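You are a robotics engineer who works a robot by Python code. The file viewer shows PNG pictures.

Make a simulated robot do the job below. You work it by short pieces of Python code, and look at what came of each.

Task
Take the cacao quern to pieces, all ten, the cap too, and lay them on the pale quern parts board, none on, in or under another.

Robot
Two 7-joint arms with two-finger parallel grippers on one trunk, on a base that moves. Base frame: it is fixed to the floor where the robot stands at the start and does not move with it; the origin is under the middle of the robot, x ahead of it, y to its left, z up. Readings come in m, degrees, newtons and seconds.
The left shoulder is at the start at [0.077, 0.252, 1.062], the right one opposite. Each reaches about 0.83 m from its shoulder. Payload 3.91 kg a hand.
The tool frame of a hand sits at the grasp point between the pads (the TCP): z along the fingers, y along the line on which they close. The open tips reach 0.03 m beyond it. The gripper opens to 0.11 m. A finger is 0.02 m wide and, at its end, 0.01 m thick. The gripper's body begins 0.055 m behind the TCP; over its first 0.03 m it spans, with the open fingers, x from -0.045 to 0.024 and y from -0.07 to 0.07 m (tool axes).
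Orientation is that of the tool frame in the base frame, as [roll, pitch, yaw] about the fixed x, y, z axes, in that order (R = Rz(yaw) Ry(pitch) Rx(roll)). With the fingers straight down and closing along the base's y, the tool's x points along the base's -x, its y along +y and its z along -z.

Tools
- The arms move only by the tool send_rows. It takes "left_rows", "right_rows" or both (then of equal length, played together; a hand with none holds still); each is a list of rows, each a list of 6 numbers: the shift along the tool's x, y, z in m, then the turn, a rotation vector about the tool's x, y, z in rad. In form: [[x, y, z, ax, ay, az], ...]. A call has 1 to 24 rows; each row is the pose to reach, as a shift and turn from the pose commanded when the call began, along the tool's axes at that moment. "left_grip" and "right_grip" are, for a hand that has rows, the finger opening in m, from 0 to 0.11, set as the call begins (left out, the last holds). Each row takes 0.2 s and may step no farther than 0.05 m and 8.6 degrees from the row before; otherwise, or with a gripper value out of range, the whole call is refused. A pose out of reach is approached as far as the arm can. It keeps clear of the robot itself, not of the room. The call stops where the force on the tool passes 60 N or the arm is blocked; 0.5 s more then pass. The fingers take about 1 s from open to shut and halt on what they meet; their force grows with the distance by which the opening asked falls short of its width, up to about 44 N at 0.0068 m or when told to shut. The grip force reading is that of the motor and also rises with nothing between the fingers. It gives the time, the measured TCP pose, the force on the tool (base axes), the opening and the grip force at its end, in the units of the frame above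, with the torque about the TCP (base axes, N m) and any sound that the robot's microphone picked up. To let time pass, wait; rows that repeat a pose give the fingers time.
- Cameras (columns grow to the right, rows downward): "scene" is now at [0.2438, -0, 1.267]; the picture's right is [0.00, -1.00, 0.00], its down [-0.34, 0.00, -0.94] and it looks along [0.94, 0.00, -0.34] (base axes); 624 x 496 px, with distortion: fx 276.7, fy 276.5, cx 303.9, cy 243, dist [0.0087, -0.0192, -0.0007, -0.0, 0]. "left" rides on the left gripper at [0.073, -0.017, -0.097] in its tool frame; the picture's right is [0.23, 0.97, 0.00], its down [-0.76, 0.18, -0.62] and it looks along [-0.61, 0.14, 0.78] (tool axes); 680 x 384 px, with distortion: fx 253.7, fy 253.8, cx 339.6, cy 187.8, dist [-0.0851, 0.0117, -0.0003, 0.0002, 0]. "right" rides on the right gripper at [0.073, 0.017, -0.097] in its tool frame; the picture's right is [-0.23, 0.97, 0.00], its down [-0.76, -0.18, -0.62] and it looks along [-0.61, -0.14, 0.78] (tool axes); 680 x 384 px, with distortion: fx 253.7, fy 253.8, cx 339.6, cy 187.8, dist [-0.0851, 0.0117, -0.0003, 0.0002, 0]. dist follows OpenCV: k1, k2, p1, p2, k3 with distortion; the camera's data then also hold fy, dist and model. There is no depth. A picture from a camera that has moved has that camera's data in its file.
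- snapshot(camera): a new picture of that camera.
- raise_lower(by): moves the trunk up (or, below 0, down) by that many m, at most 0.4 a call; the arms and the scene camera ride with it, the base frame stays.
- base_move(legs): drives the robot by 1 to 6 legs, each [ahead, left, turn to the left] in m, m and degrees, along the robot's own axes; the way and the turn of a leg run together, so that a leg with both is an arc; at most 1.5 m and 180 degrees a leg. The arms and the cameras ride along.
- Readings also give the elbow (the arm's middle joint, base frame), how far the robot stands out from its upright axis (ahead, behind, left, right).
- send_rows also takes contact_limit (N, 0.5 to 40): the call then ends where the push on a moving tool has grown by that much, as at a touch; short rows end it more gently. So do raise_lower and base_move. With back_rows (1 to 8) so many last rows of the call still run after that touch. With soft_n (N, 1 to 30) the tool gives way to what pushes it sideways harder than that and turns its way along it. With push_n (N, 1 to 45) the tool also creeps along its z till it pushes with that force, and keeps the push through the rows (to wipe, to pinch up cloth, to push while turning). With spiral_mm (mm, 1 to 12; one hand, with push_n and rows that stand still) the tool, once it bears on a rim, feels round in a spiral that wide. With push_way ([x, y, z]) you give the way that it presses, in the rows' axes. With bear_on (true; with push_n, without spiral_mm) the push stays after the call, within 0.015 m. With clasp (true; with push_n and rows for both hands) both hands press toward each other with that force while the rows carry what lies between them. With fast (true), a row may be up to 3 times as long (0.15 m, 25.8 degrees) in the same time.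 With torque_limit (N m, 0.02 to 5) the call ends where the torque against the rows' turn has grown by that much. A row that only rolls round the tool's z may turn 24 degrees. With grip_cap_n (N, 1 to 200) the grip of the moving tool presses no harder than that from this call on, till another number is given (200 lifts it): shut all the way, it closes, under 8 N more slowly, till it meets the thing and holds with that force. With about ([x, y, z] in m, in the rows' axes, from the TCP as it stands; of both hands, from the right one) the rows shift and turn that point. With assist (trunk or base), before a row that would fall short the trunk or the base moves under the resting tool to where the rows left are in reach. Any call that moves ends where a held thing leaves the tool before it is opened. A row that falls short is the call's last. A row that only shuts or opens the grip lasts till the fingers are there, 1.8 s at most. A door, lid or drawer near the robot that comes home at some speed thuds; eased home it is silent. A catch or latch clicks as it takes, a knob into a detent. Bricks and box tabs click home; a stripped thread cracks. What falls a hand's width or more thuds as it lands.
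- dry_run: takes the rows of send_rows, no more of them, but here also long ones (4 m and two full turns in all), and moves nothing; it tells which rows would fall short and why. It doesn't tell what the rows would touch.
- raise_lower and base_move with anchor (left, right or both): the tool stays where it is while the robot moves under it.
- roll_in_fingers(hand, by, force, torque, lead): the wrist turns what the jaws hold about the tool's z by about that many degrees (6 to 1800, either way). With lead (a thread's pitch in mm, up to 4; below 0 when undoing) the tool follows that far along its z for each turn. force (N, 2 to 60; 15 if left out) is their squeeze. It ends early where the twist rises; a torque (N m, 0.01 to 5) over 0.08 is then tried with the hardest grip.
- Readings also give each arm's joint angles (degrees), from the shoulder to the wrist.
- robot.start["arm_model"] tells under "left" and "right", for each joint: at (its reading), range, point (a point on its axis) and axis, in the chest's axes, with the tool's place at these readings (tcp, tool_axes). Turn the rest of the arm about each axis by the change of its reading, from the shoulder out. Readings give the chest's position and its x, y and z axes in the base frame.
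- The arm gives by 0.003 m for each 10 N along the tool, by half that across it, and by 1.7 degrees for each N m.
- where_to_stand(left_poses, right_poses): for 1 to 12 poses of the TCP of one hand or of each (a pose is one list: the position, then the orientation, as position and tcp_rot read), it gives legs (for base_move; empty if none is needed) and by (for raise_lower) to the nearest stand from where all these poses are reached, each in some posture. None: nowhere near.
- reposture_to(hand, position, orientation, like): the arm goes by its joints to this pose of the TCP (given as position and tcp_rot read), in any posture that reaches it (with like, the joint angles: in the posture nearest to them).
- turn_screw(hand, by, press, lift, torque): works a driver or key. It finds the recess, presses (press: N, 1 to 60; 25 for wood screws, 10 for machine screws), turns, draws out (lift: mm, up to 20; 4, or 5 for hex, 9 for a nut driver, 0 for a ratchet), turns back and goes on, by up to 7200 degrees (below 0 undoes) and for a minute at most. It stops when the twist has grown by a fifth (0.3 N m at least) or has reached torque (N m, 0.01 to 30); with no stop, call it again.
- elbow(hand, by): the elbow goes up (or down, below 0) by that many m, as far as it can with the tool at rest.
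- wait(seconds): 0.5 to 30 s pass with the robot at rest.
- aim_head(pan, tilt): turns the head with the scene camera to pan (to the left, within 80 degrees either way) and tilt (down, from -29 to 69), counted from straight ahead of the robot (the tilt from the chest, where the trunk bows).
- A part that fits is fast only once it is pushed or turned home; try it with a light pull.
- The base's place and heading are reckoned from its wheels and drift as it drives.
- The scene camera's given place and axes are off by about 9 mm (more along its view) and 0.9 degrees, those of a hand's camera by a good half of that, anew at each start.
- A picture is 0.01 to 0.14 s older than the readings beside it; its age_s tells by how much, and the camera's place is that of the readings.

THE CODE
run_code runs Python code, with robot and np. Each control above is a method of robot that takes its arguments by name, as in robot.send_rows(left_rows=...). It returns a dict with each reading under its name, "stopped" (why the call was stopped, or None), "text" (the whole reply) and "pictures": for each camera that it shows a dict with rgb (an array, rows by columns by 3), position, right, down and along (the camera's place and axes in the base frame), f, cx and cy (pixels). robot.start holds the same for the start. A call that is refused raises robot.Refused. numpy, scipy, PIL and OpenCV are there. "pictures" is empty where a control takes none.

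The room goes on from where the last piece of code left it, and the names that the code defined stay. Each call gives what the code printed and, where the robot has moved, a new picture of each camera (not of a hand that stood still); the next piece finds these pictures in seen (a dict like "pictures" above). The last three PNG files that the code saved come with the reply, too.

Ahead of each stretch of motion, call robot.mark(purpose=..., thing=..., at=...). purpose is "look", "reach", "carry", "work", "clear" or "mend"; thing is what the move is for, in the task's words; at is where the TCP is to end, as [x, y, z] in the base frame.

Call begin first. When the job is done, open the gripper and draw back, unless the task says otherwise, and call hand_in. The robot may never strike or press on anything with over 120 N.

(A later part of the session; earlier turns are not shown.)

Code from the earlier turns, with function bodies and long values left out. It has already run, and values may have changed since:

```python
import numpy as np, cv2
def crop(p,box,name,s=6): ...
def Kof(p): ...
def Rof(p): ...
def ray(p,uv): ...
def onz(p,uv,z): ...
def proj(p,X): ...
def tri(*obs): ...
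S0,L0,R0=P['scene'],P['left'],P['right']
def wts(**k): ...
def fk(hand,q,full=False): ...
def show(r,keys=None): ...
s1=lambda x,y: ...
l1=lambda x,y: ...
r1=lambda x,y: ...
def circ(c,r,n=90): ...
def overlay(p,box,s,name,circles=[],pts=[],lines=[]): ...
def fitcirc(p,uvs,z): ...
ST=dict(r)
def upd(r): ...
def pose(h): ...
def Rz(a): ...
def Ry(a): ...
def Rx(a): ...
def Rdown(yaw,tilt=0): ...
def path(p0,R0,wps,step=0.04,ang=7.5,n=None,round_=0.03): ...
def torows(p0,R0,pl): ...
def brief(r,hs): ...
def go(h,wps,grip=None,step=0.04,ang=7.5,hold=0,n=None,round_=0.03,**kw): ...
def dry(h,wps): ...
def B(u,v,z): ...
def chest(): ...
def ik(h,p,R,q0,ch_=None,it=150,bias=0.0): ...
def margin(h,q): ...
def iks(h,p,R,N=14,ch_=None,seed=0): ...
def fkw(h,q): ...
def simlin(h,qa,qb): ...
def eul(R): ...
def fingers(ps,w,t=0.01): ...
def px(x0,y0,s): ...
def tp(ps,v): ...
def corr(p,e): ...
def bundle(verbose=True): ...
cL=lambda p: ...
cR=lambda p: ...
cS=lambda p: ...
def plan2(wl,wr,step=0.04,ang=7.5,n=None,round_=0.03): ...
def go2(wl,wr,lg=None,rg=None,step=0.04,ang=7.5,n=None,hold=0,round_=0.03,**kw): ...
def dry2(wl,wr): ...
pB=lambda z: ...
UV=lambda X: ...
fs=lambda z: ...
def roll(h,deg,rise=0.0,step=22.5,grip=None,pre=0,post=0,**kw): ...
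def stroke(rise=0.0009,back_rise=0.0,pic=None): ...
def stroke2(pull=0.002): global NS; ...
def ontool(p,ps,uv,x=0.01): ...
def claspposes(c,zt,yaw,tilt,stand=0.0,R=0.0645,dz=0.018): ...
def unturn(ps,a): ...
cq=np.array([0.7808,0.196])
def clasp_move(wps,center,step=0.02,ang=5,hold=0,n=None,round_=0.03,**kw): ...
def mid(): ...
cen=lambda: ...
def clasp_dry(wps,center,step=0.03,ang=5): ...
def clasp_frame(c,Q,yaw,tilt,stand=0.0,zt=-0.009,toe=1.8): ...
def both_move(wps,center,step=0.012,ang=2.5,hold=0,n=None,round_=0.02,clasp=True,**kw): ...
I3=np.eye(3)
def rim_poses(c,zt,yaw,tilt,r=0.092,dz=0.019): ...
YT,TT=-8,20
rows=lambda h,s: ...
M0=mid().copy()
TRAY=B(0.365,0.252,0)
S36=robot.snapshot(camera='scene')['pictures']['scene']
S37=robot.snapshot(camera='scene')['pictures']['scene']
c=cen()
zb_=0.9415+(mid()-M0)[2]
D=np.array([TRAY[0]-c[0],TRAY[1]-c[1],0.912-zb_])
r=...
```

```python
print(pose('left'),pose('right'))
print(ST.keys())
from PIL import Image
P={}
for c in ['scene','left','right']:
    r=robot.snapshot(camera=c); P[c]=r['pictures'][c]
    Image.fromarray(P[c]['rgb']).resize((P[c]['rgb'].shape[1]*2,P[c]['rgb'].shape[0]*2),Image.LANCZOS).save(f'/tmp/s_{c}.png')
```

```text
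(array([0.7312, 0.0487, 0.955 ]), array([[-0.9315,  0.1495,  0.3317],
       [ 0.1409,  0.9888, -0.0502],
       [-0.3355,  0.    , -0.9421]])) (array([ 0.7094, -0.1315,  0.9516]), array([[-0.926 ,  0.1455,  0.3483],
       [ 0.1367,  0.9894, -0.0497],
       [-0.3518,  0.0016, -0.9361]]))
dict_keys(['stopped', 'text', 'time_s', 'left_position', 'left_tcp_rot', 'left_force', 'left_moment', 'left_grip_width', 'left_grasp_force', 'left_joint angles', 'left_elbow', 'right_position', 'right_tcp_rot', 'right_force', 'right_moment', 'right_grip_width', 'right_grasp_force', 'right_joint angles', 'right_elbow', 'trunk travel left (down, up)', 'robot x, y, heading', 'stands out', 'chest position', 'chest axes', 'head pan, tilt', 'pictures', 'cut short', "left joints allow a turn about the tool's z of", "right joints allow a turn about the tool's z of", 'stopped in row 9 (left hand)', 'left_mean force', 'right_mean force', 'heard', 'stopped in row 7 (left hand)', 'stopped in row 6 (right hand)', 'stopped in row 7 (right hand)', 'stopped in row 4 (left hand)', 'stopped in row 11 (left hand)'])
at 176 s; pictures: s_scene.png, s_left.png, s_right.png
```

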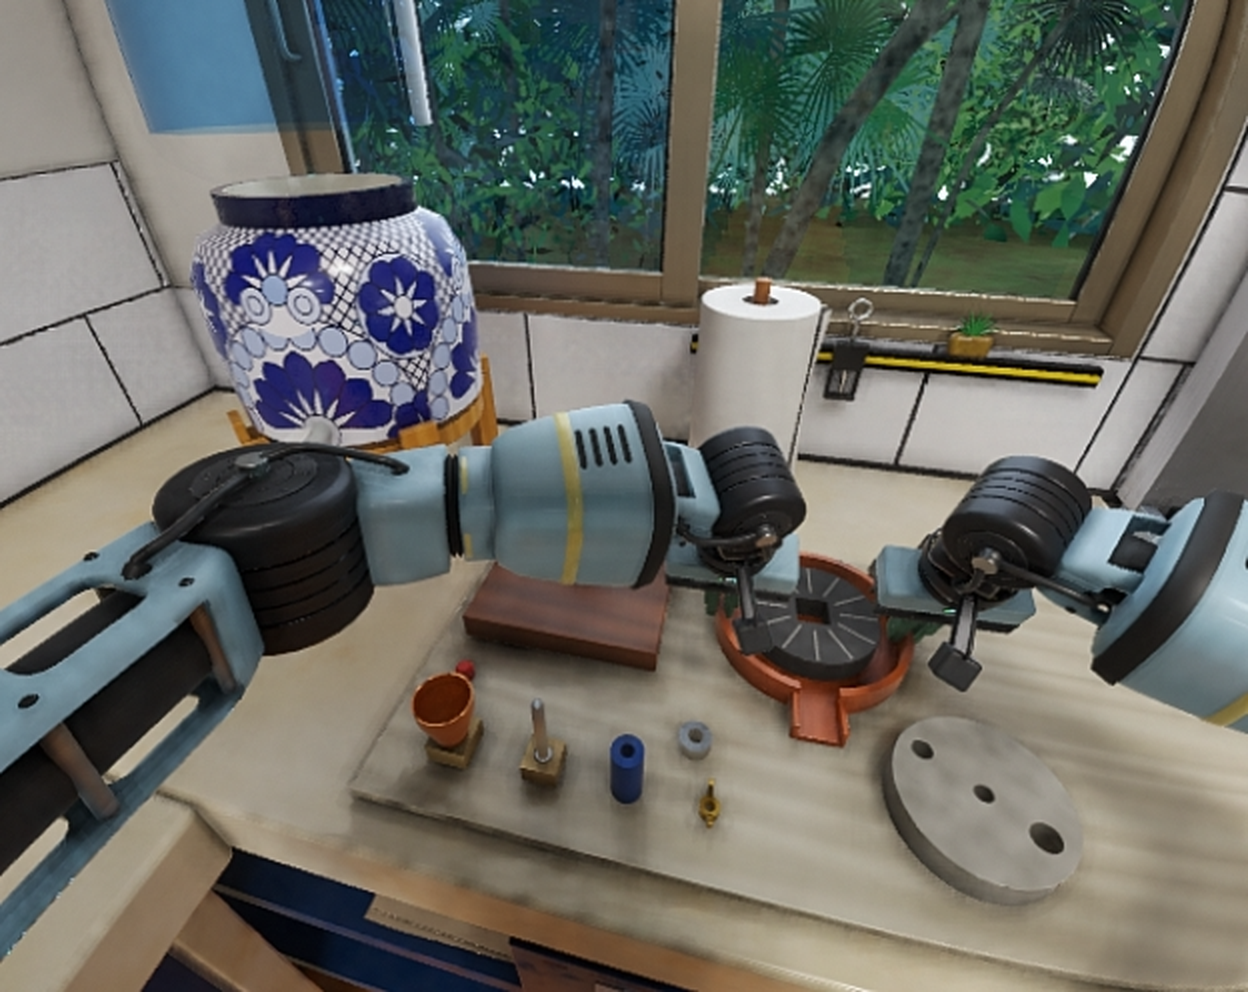

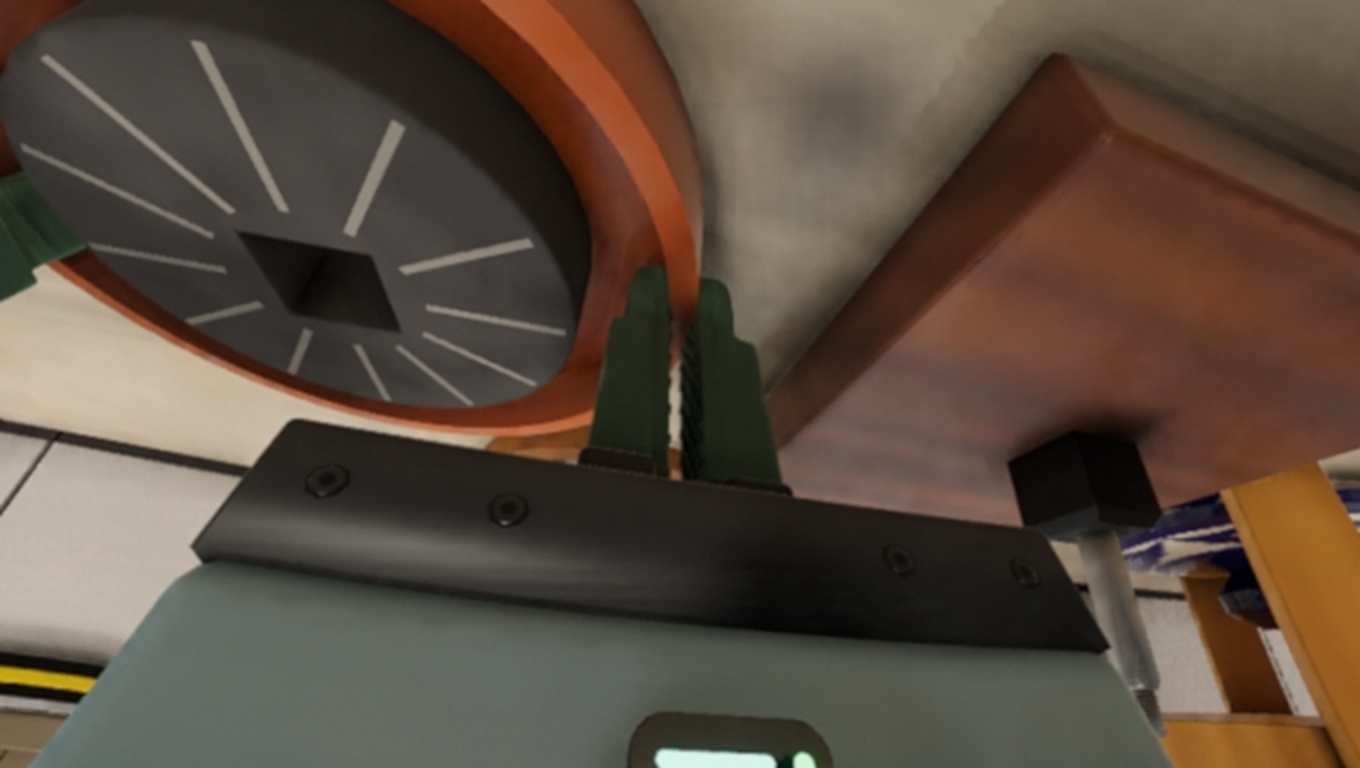

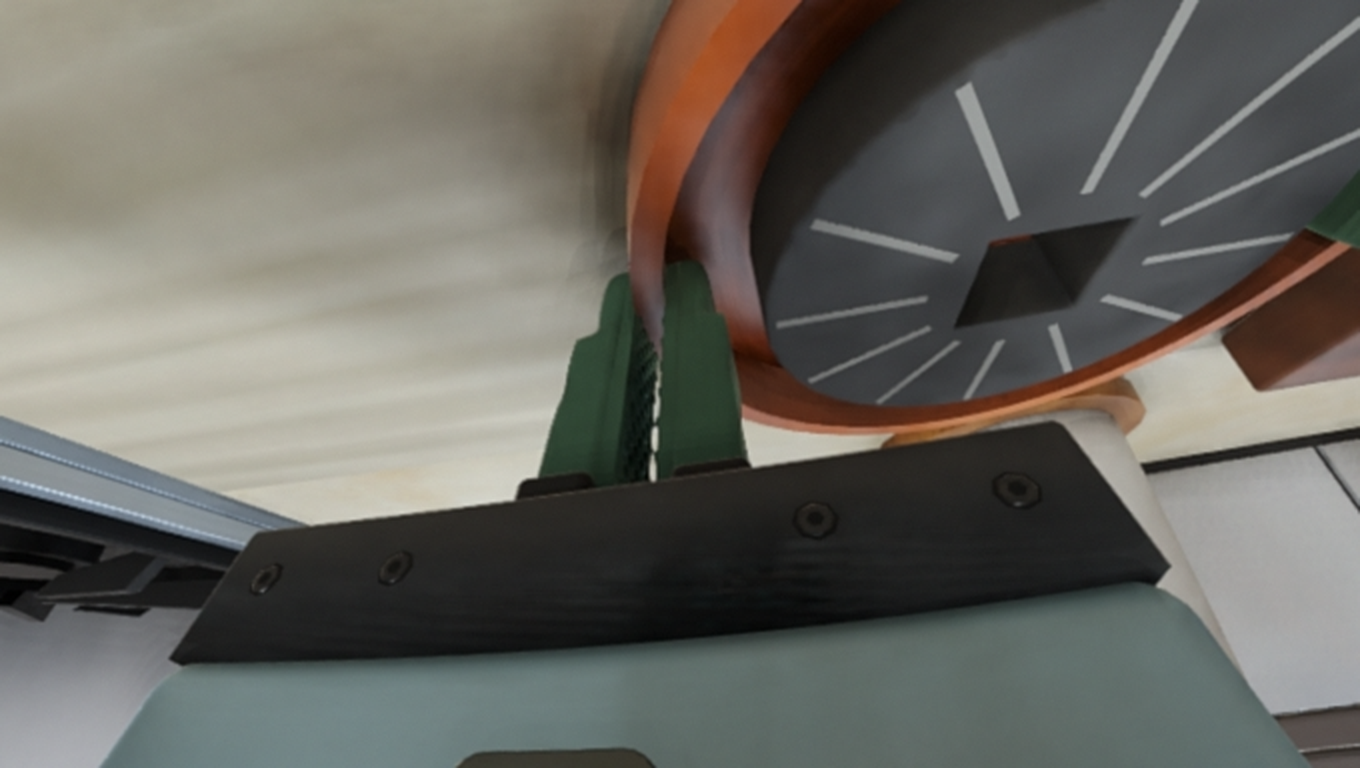

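```python
pL,pR,pS=cL(P['left']),cR(P['right']),cS(P['scene'])
h=lambda u,v:((u+0.5)/2-0.5,(v+0.5)/2-0.5)
Lc=[(238,231),(372,255),(400,332),(290,315)];Rc=[(990,240),(1140,216),(1077,303),(955,327)]
E=[]
for a,b in zip(Lc,Rc):
    X,e=tri((pL,h(*a)),(pR,h(*b)));E.append(X);print(X.round(4),e)
E=np.array(E);print(E.mean(0).round(4),UV(E.mean(0)).round(4))
for i in range(4):
    d=E[(i+1)%4]-E[i];print(np.linalg.norm(d).round(4),np.degrees(np.arctan2(d[1],d[0])).round(1))
zt=E[:,2].mean()
for p,c in((pL,Lc),(pR,Rc)):
    X=np.array([onz(p,h(*a),zt) for a in c]);print(X.mean(0).round(4))
ec=E.mean(0)
overlay(pR,(280,0,680,240),4,'/tmp/a.png',circles=[(ec,0.0645),(np.r_[ec[:2],0.941],0.0885),(np.r_[ec[:2],0.941],0.0955)],pts=list(E),lines=fingers(pose('right'),0.005))
overlay(pL,(0,0,400,240),4,'/tmp/b.png',circles=[(ec,0.0645),(np.r_[ec[:2],0.941],0.0885),(np.r_[ec[:2],0.941],0.0955)],pts=list(E),lines=fingers(pose('left'),0.005))
crop(pL,(470,180,640,384),'/tmp/c.png',6)
print(ST['text'])
```

```text
[ 0.7109 -0.0544  0.9441] [0.0003, 0.0003]
[ 0.7151 -0.0224  0.9449] [0.0, 0.0]
[ 0.7451 -0.0275  0.9451] [0.0003, 0.0003]
[ 0.7421 -0.0593  0.9449] [0.0004, 0.0004]
[ 0.7283 -0.0409  0.9447] [0.3643 0.2539]
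0.0323 82.5
0.0305 -9.7
0.0319 -95.5
0.0316 171.1
[ 0.7287 -0.0411  0.9447]
[ 0.7279 -0.0409  0.9447]
time_s: 176.4
left_position: [0.7312, 0.0487, 0.955]
left_tcp_rot: [180.0, 19.6, 171.4]
left_force: [-3.0, -3.6, -0.1]
left_moment: [-0.06, 0.13, -0.15]
left_grip_width: 0.0052
left_grasp_force: 43.8
left_joint angles: [107.3, 4.6, -93.4, 71.4, -111.0, 77.5, -111.2]
left_elbow: [0.5577, 0.3452, 1.1596]
right_position: [0.7094, -0.1315, 0.9516]
right_tcp_rot: [179.9, 20.6, 171.6]
right_force: [2.9, 1.3, 2.6]
right_moment: [-0.1, 0.02, -0.27]
right_grip_width: 0.0056
right_grasp_force: 43.6
right_joint angles: [98.1, 38.2, -80.5, 93.1, -117.2, 79.8, -124.0]
right_elbow: [0.4082, -0.3221, 1.124]
left joints allow a turn about the tool's z of: [60.0, -310.0]
right joints allow a turn about the tool's z of: [330.0, -50.0]
trunk travel left (down, up): [-0.446, 0.069]
robot x, y, heading: [0.1467, 0.1482, -7.6]
stands out: [0.616, 0.28, 0.317, 0.507]
chest position: [0.1764, 0.145, 1.1942]
chest axes: [[0.9228, -0.1228, -0.3651], [0.1319, 0.9913, 0.0001], [0.3619, -0.0483, 0.931]]
head pan, tilt: [10.8, 35.1]
at 176 s; pictures: a.png, b.png, c.png
```

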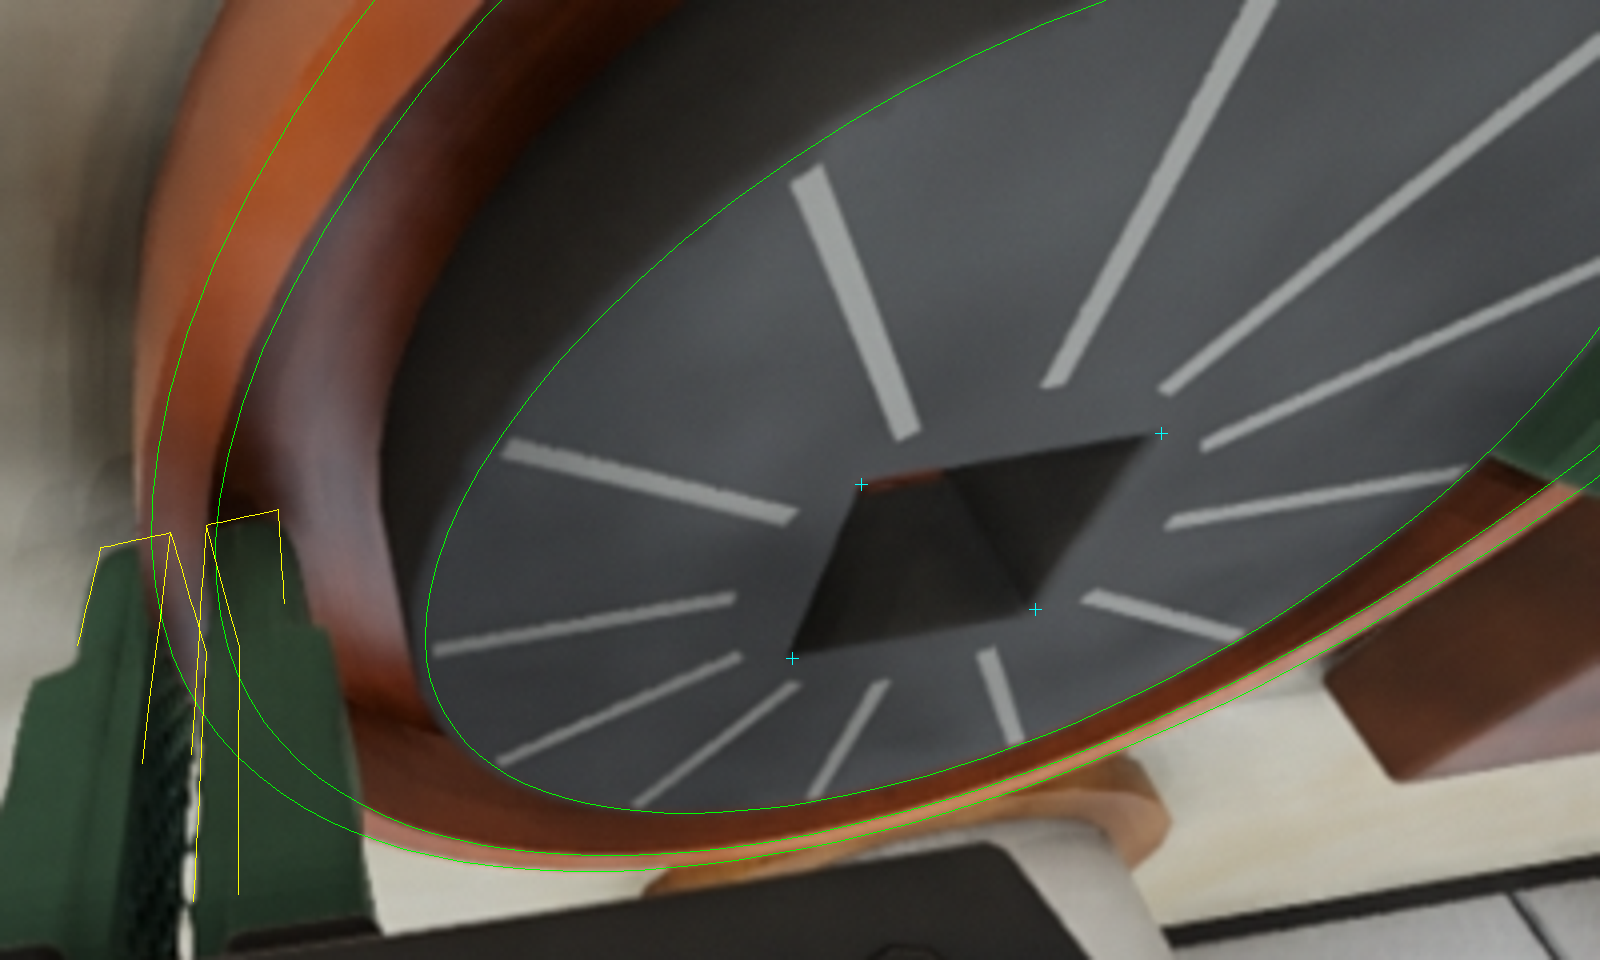

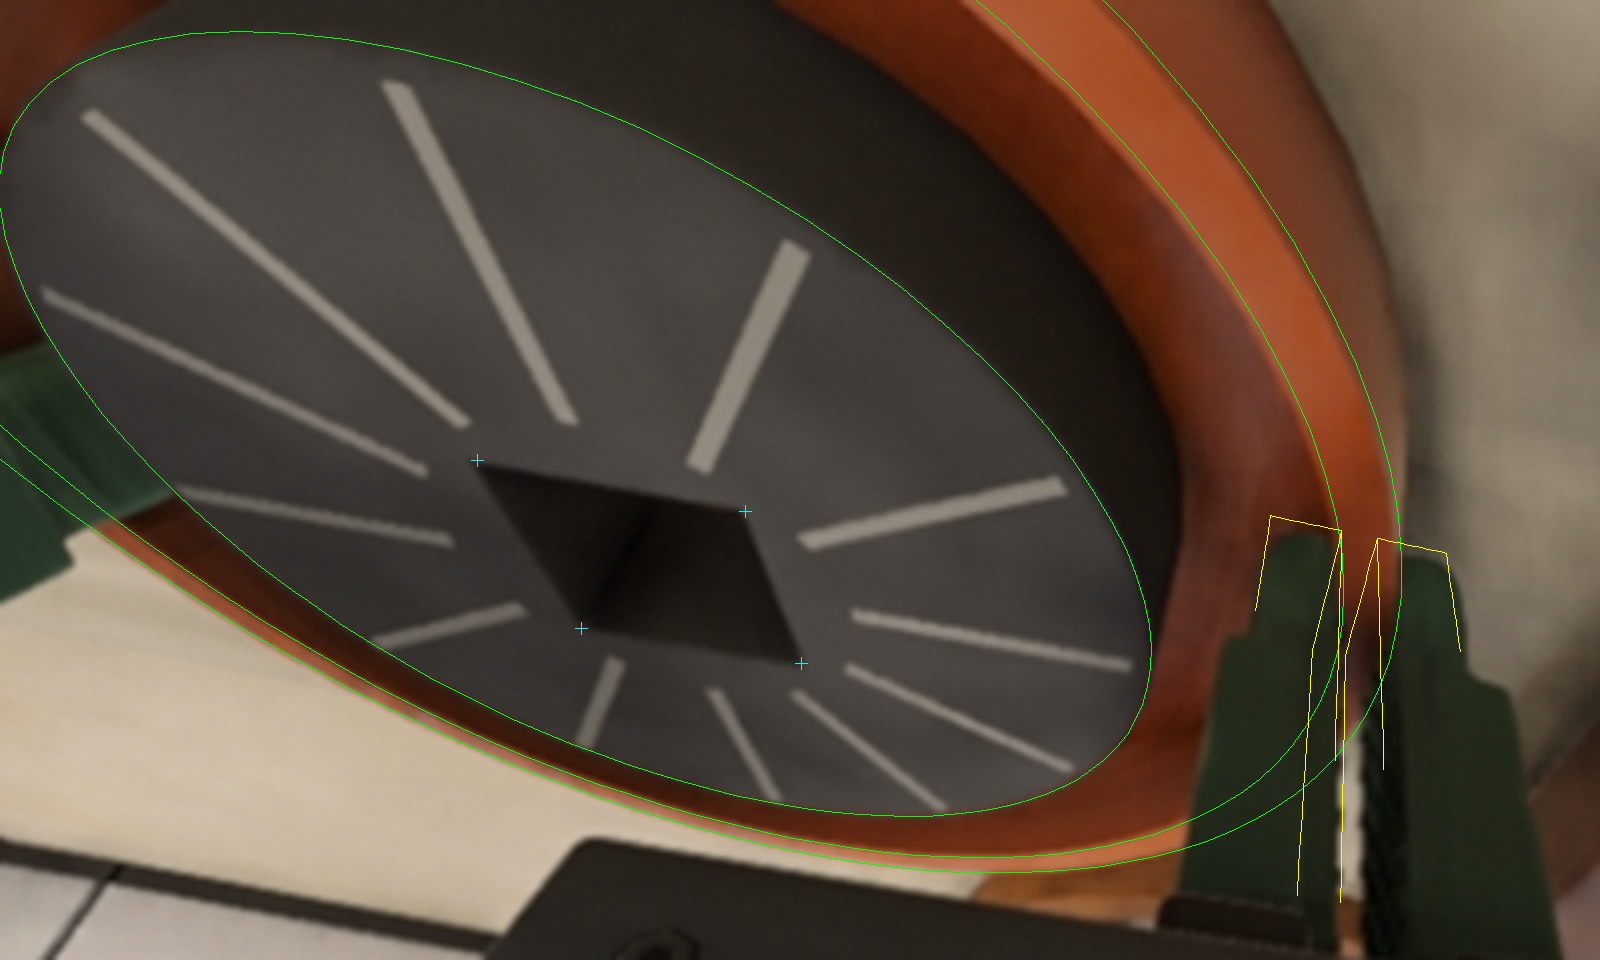

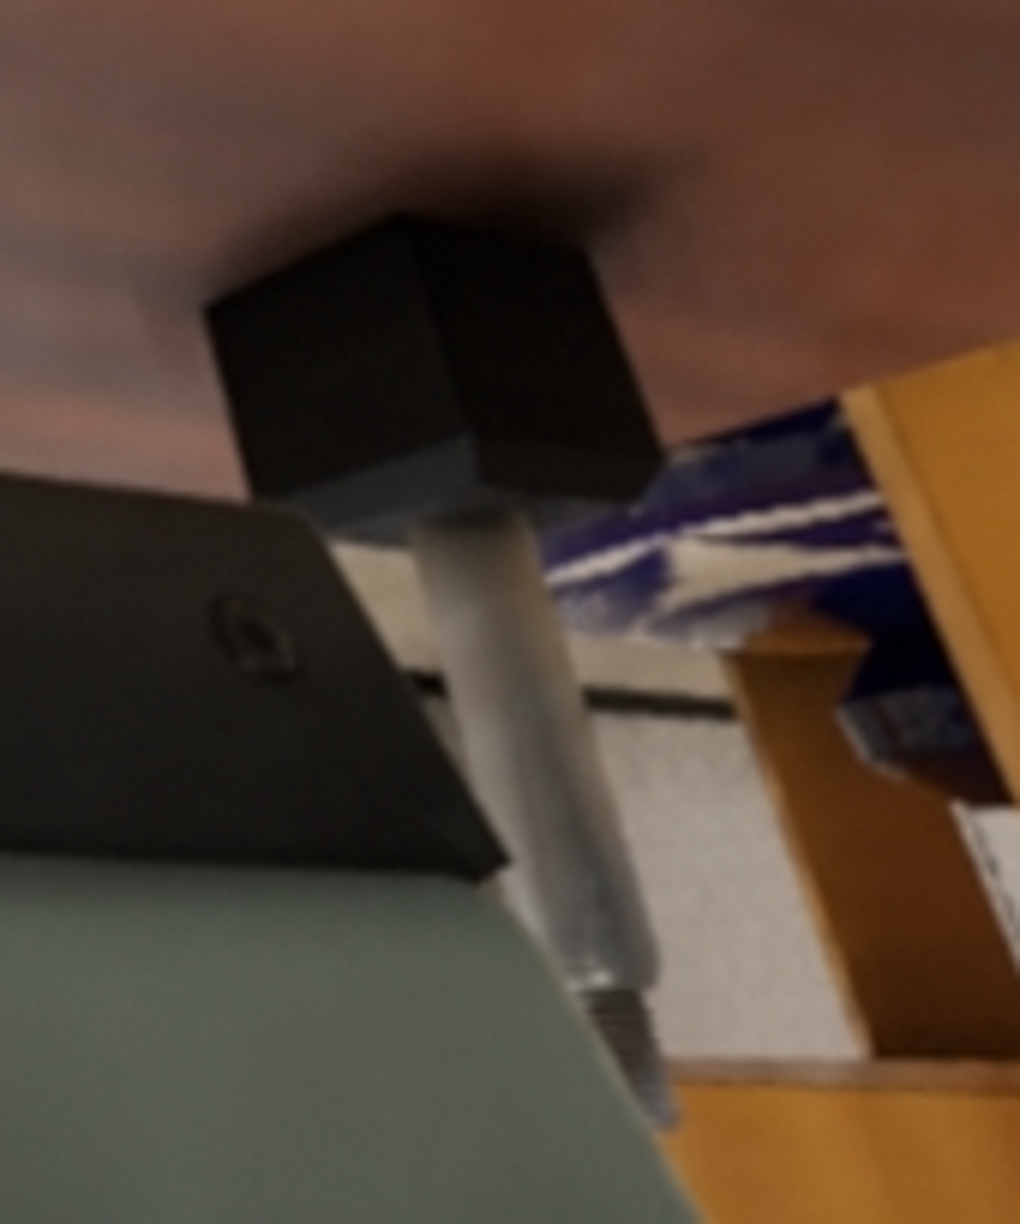

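```python
yaw=-8.0
ey=np.array([-np.sin(np.radians(yaw)),np.cos(np.radians(yaw)),0]);ex=np.array([np.cos(np.radians(yaw)),np.sin(np.radians(yaw)),0])
gp=np.r_[ec[:2],0.951]-0.0402*ey
print(gp)
for t in (0,5,10):
    print('tilt',t)
    Rg=Rdown(yaw,t)
    dst=B(0.60,0.255,0.95)-0.0402*ey
    dry('right',[(pose('right')[0]+[0,0,0.045],pose('right')[1]),(gp+[0,0,0.05],Rg),(gp,Rg),(gp+[0,0,0.05],Rg),(dst+[0,0,0.05],Rg),(dst,Rg)])
for tgt,R in [((0.52,0.33,1.12),Rdown(-8,20)),((0.50,0.36,1.12),Rdown(-8,30)),((0.55,0.27,1.12),Rdown(-8,20))]:
    dry('left',[(pose('left')[0]+[0,0,0.045],pose('left')[1]),(np.array([0.68,0.09,1.1]),pose('left')[1]),(tgt,R)])
print(B(0.60,0.255,0.95))
overlay(pS,(150,220,624,496),3,'/tmp/a.png',circles=[(B(0.60,0.255,0.912),0.0645),(B(0.60,0.255,0.941),0.0645),(np.r_[ec[:2],0.941],0.0955),(np.array([0.55,-0.131,0.942]),0.0645)],lines=[[B(0,0,0.912),B(0.75,0,0.912)],[B(0,0.37,0.912),B(0.75,0.37,0.912)]])
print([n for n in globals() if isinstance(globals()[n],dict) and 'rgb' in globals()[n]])
```

```text
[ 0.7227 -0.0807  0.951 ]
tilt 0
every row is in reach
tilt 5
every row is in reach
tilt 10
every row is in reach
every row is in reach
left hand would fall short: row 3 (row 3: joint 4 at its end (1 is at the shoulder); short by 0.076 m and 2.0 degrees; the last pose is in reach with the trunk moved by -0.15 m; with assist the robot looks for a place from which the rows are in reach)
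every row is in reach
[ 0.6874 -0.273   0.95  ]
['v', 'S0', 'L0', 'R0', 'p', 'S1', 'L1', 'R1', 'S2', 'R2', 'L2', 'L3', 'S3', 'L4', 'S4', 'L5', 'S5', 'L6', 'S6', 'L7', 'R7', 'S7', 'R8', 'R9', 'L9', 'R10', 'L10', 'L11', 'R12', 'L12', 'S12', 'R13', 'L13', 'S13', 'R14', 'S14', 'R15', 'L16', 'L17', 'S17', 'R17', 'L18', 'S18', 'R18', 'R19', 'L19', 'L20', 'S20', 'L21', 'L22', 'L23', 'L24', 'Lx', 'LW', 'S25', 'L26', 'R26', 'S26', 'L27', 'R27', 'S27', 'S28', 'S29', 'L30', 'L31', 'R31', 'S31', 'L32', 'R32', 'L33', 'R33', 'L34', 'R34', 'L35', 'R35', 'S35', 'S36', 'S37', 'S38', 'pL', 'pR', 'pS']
at 176 s; pictures: scene, a.png
```

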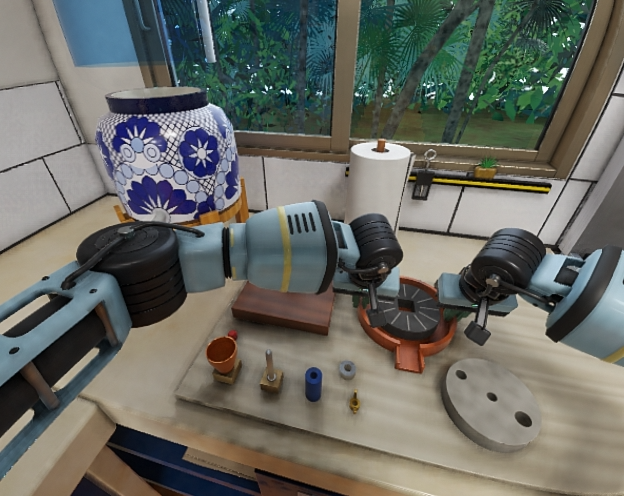

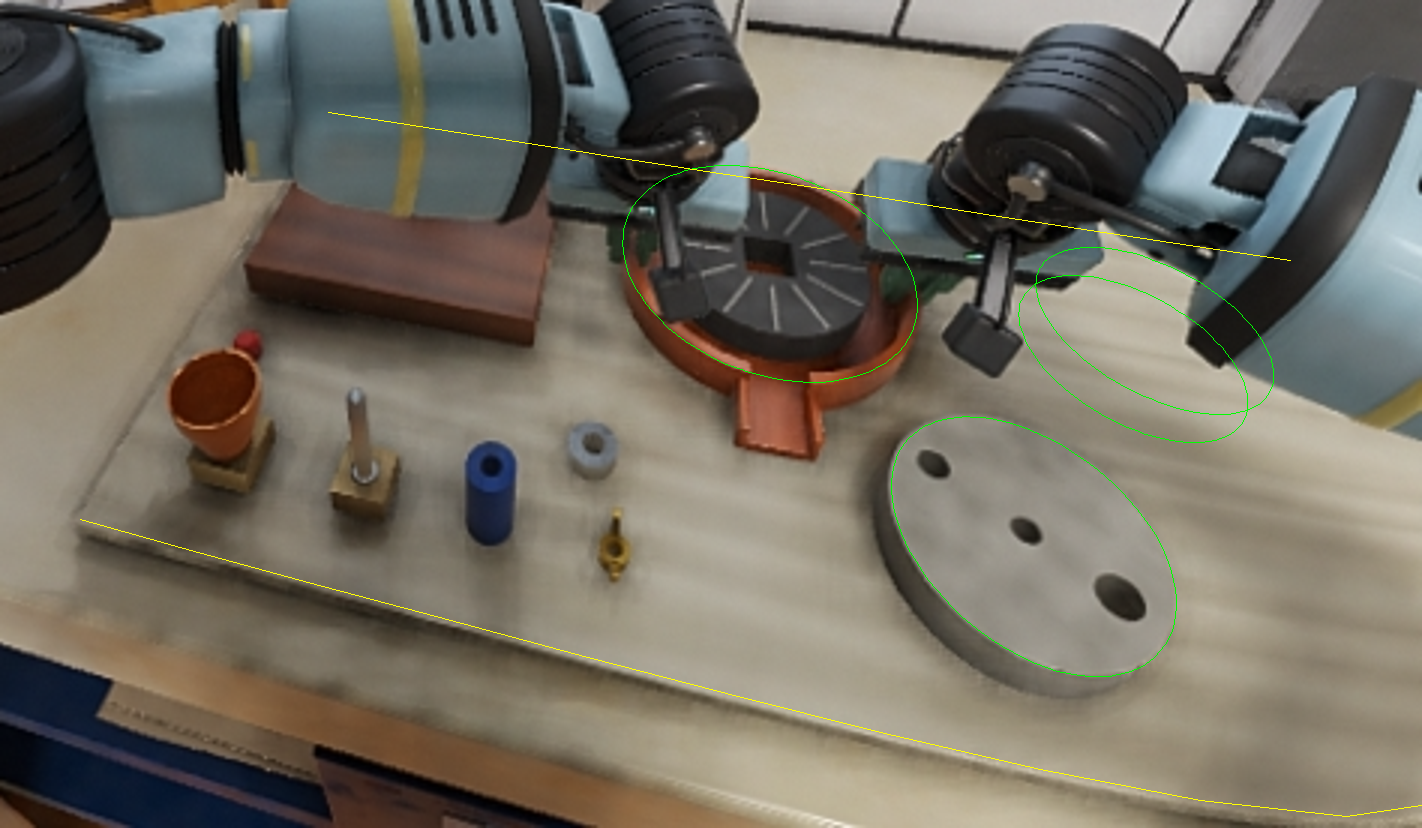

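```python
pl,Rl=pose('left');pr,Rr=pose('right')
robot.mark(purpose='clear',thing='tray',at=[float(v) for v in pr+[0,0,0.042]])
r=upd(robot.send_rows(left_rows=[[0]*6],right_rows=[[0]*6],left_grip=0.02,right_grip=0.02));brief(r,['left','right'])
pl,Rl=pose('left');pr,Rr=pose('right')
if r['stopped'] is None and min(r['left_grip_width'],r['right_grip_width'])>0.015:
    r=go2([(pl+[0,0,0.045],Rl)],[(pr+[0,0,0.045],Rr)],step=0.016)
```

```text
t 177.4 stopped: None
  left [0.7312, 0.0488, 0.9547] [180.0, 19.6, 171.4] F [0.8, -0.5, 0.5] M [-0.01, -0.06, 0.01] w 0.0203 gf 0.1 q [107.3, 4.6, -93.4, 71.4, -111.0, 77.6, -111.2]
  right [0.7083, -0.1316, 0.9524] [179.8, 20.5, 171.5] F [0.5, 0.4, -0.5] M [-0.02, 0.03, -0.01] w 0.0203 gf 0.0 q [98.1, 38.2, -80.5, 93.1, -117.3, 80.0, -123.8]
  > left joints allow a turn about the tool's z of: [60.0, -310.0]
  > right joints allow a turn about the tool's z of: [330.0, -50.0]
t 178.4 stopped: None
  left [0.7331, 0.0495, 1.0001] [180.0, 20.0, 171.7] F [0.1, 0.3, 0.6] M [-0.01, -0.01, 0.0] w 0.0203 gf 0.2 q [111.3, 5.0, -91.3, 72.6, -108.4, 81.2, -111.5]
  right [0.7082, -0.1321, 0.9962] [179.9, 20.5, 171.8] F [0.5, -0.7, -1.3] M [0.0, 0.02, -0.01] w 0.0203 gf 0.2 q [101.9, 38.5, -78.5, 94.0, -113.7, 84.0, -125.2]
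  > left joints allow a turn about the tool's z of: [60.0, -310.0]
  > right joints allow a turn about the tool's z of: [330.0, -50.0]
at 178 s; pictures: scene, right, left
```

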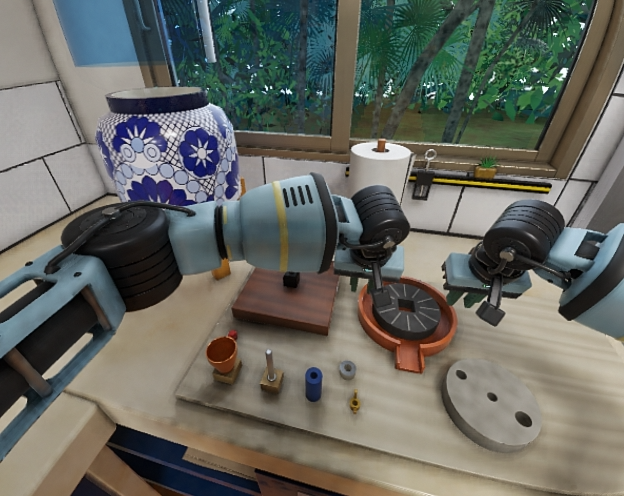

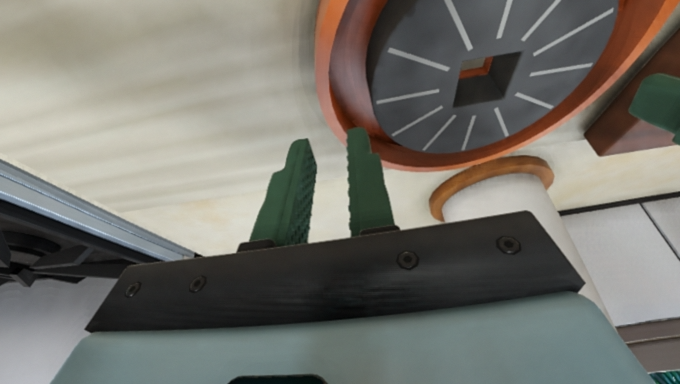

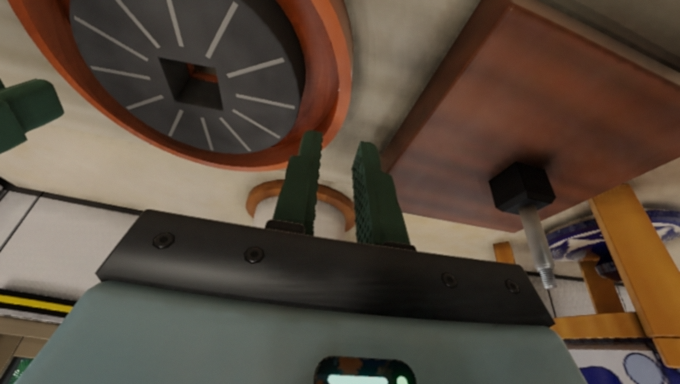

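```python
R39,L39=cR(seen['right']),cL(seen['left'])
Rg=Rdown(yaw,0)
pl,Rl=pose('left');pr,Rr=pose('right')
pre=gp+[0,0,0.036]
robot.mark(purpose='reach',thing='bed stone',at=[float(v) for v in gp])
r=go2([(np.array([0.68,0.11,1.09]),Rl),(np.array([0.55,0.30,1.12]),Rdown(-8,20))],[(0.5*(pr+pre)+[0,0,0.008],Rdown(yaw,10)),(pre,Rg)],rg=0.062,step=0.035,round_=0.05,hold=1)
```

```text
t 181.3 stopped: None
  left [0.5473, 0.2985, 1.1212] [-179.9, 19.9, 172.2] F [0.4, 0.1, -0.3] M [0.0, -0.01, 0.0] w 0.0203 gf 0.1 q [122.6, 53.0, -76.4, 137.0, -88.7, 98.2, -96.8]
  right [0.7231, -0.0811, 0.9881] [179.7, -0.1, 172.3] F [0.0, -0.4, 0.4] M [0.0, 0.02, -0.01] w 0.0622 gf 0.2 q [104.1, 22.3, -78.2, 69.0, -99.3, 95.8, -134.4]
  > left joints allow a turn about the tool's z of: [70.0, -270.0]
  > right joints allow a turn about the tool's z of: [310.0, -30.0]
at 181 s; pictures: scene, right, left
```

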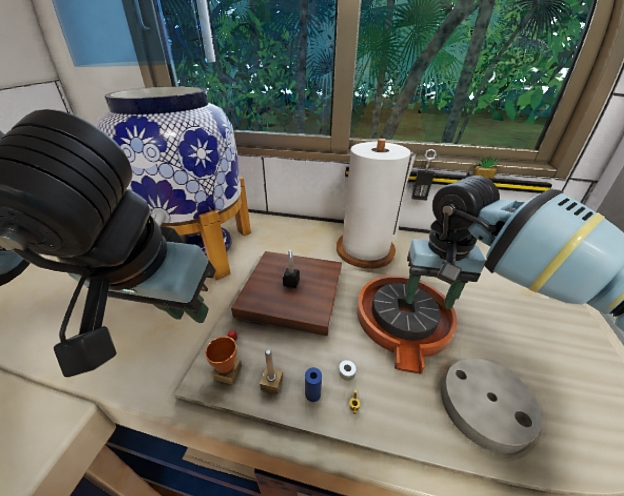

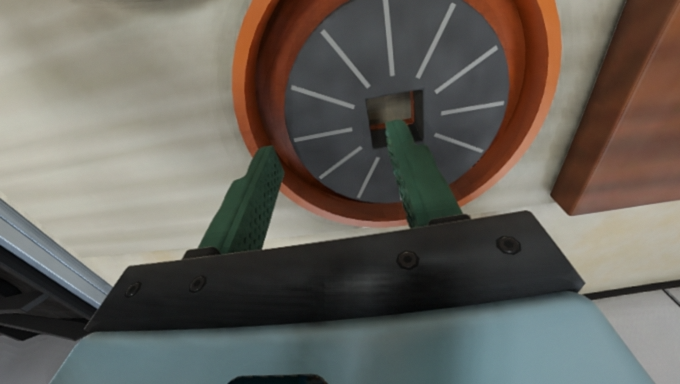

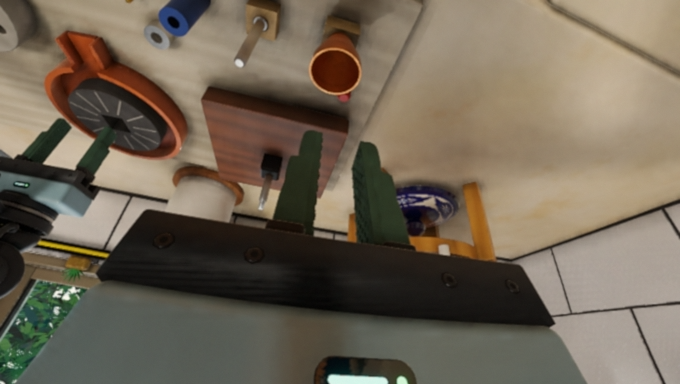

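```python
R40,S40=cR(seen['right']),cS(seen['scene'])
p,R=pose('right')
def foot(p,R,w,z):
    out=[]
    for s in(-1,1):
        q=[p+R@np.array(v) for v in [(0.01,s*w/2,0.03),(0.01,s*(w/2+0.01),0.03),(-0.01,s*(w/2+0.01),0.03),(-0.01,s*w/2,0.03),(0.01,s*w/2,0.03)]]
        out.append([np.r_[x[:2],z] for x in q])
    return out
overlay(R40,(210,0,570,240),4,'/tmp/a.png',circles=[(ec,0.0645),(np.r_[ec[:2],0.941],0.0885),(np.r_[ec[:2],0.941],0.0955)],pts=list(E),lines=foot(p,R,0.0622,0.9447))
crop(S40,(330,230,500,380),'/tmp/b.png',6)
```

```text
at 181 s; pictures: a.png, b.png
```

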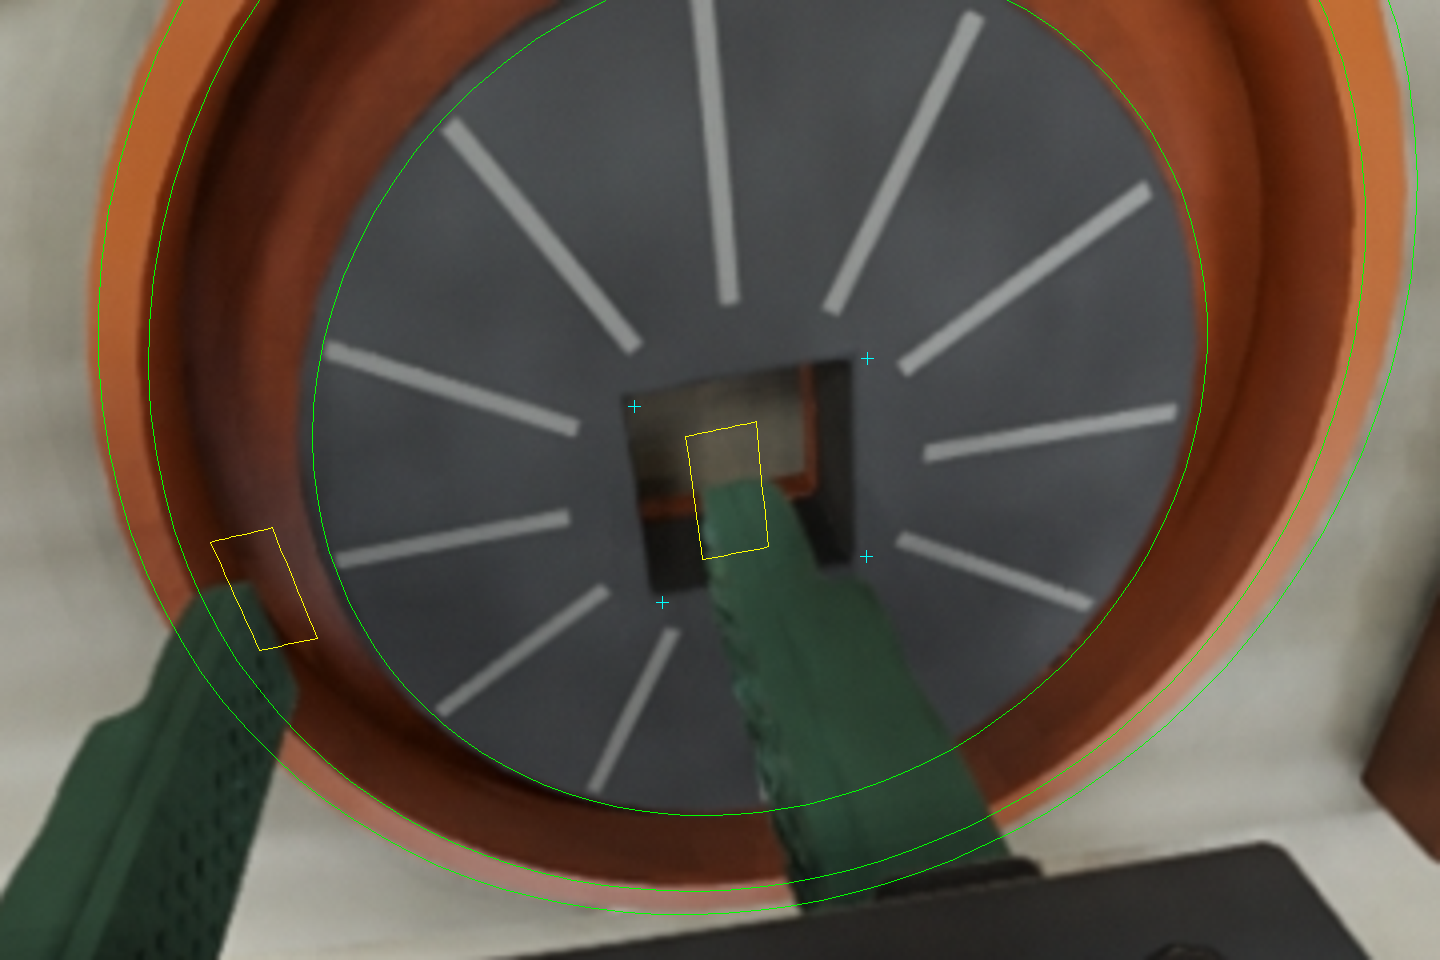

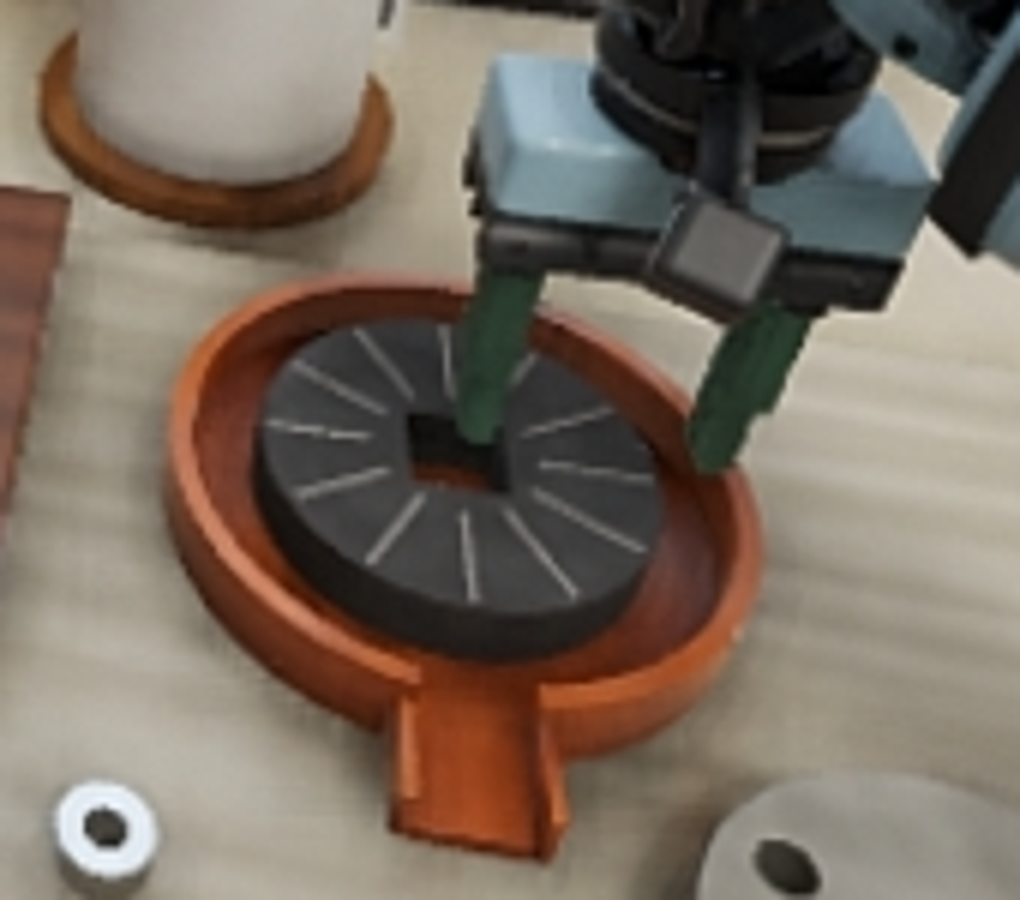

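```python
c2=np.array([onz(R40,px(210,0,4)(*uv) if callable(px(210,0,4)) else None,0.9447) for uv in [(621,394),(852,357),(853,562),(651,595)]])
print(c2.round(4),c2.mean(0).round(4))
ec2=c2.mean(0)
gp=np.r_[ec2[:2],0.952]-0.0402*ey
print(gp)
assert np.linalg.norm(ec2[:2]-ec[:2])<0.004
robot.mark(purpose='reach',thing='bed stone',at=[float(v) for v in gp])
r=go('right',[(gp+[0,0,0.025],Rg),(gp,Rg)],step=0.012,contact_limit=8,round_=0.005)
if r['stopped'] is None:
    r=upd(robot.send_rows(right_rows=[[0]*6],right_grip=0.0));brief(r,['right'])
```

```text
[[ 0.7084 -0.0555  0.9447]
 [ 0.7143 -0.0244  0.9447]
 [ 0.7457 -0.0296  0.9447]
 [ 0.7404 -0.0606  0.9447]] [ 0.7272 -0.0425  0.9447]
[ 0.7216 -0.0823  0.952 ]
t 183.1 stopped: None
  right [0.7203, -0.0824, 0.9504] [-179.9, 0.0, 172.0] F [-0.3, -0.1, 0.5] M [-0.06, 0.03, 0.02] w 0.0622 gf 0.1 q [101.1, 22.5, -79.7, 69.0, -101.2, 92.5, -134.2]
  > right joints allow a turn about the tool's z of: [320.0, -30.0]
t 184.1 stopped: None
  right [0.7203, -0.0822, 0.9504] [-179.9, 0.0, 172.0] F [-0.4, 0.8, 0.8] M [-0.15, 0.22, -0.07] w 0.0485 gf 43.9 q [101.1, 22.5, -79.7, 69.0, -101.2, 92.5, -134.1]
  > right joints allow a turn about the tool's z of: [320.0, -30.0]
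at 184 s; pictures: scene, right
```

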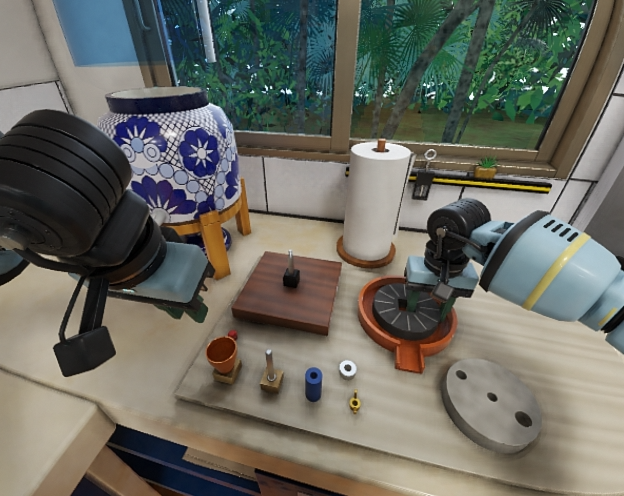

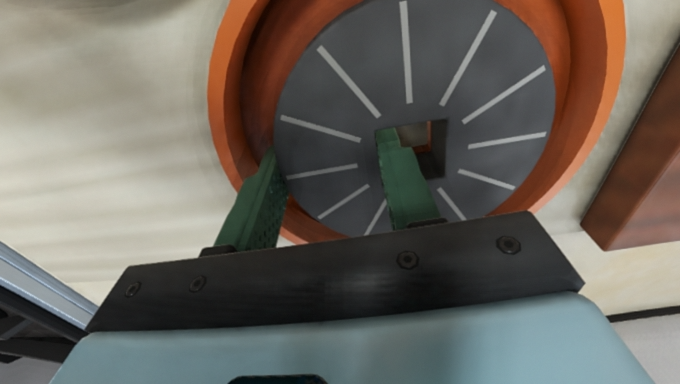

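```python
R41=cR(seen['right'])
p,R=pose('right')
dst=B(0.595,0.25,0.947)-0.0402*ey
robot.mark(purpose='carry',thing='bed stone',at=[float(v) for v in dst])
r=go('right',[(p+[0,0,0.046],R)],step=0.007,hold=1)
```

```text
t 186.0 stopped: None
  right [0.7224, -0.0818, 0.9953] [-179.8, -0.3, 172.1] F [-0.6, 1.5, -8.0] M [-0.3, -0.01, 0.04] w 0.0485 gf 43.7 q [105.0, 22.5, -78.2, 69.7, -98.9, 97.0, -133.5]
  > right joints allow a turn about the tool's z of: [310.0, -30.0]
at 186 s; pictures: scene, right
```

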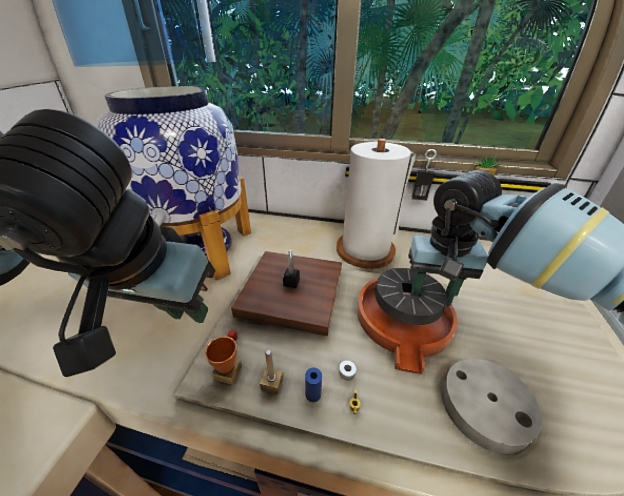

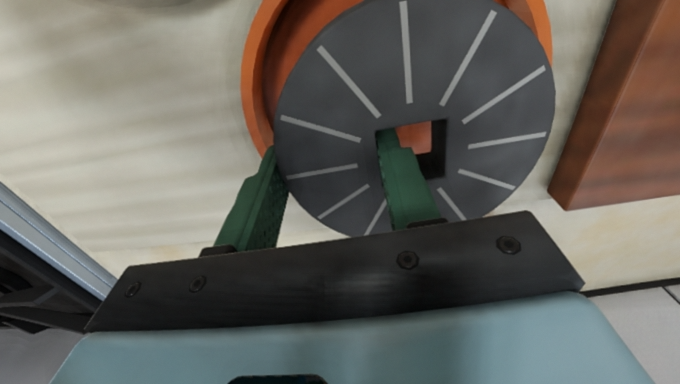

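```python
S42=cS(seen['scene'])
for uv in [(558,255),(600,300),(620,325)]:
    X=onz(S42,uv,0.90);print(uv,X.round(3),UV(X).round(3))
print(ST['right_elbow'])
overlay(S42,(324,200,624,496),4,'/tmp/a.png',circles=[(B(0.595,0.25,0.912),0.0645)],lines=[[B(0,0.37,0.912),B(0.75,0.37,0.912),B(0.75,0.2,0.912)]])
overlay(S0,(0,0,624,496),2,'/tmp/b.png',circles=[(B(0.595,0.25,0.912),0.0645)],lines=[[B(0,0,0.912),B(0,0.37,0.912),B(0.75,0.37,0.912),B(0.75,0,0.912),B(0,0,0.912)]])
```

```text
(558, 255) [ 0.979 -0.535  0.9  ] [0.806 0.589]
(600, 300) [ 0.807 -0.52   0.9  ] [0.822 0.416]
(620, 325) [ 0.733 -0.509  0.9  ] [0.824 0.342]
[0.4648, -0.2477, 1.1572]
at 186 s; pictures: a.png, b.png
```

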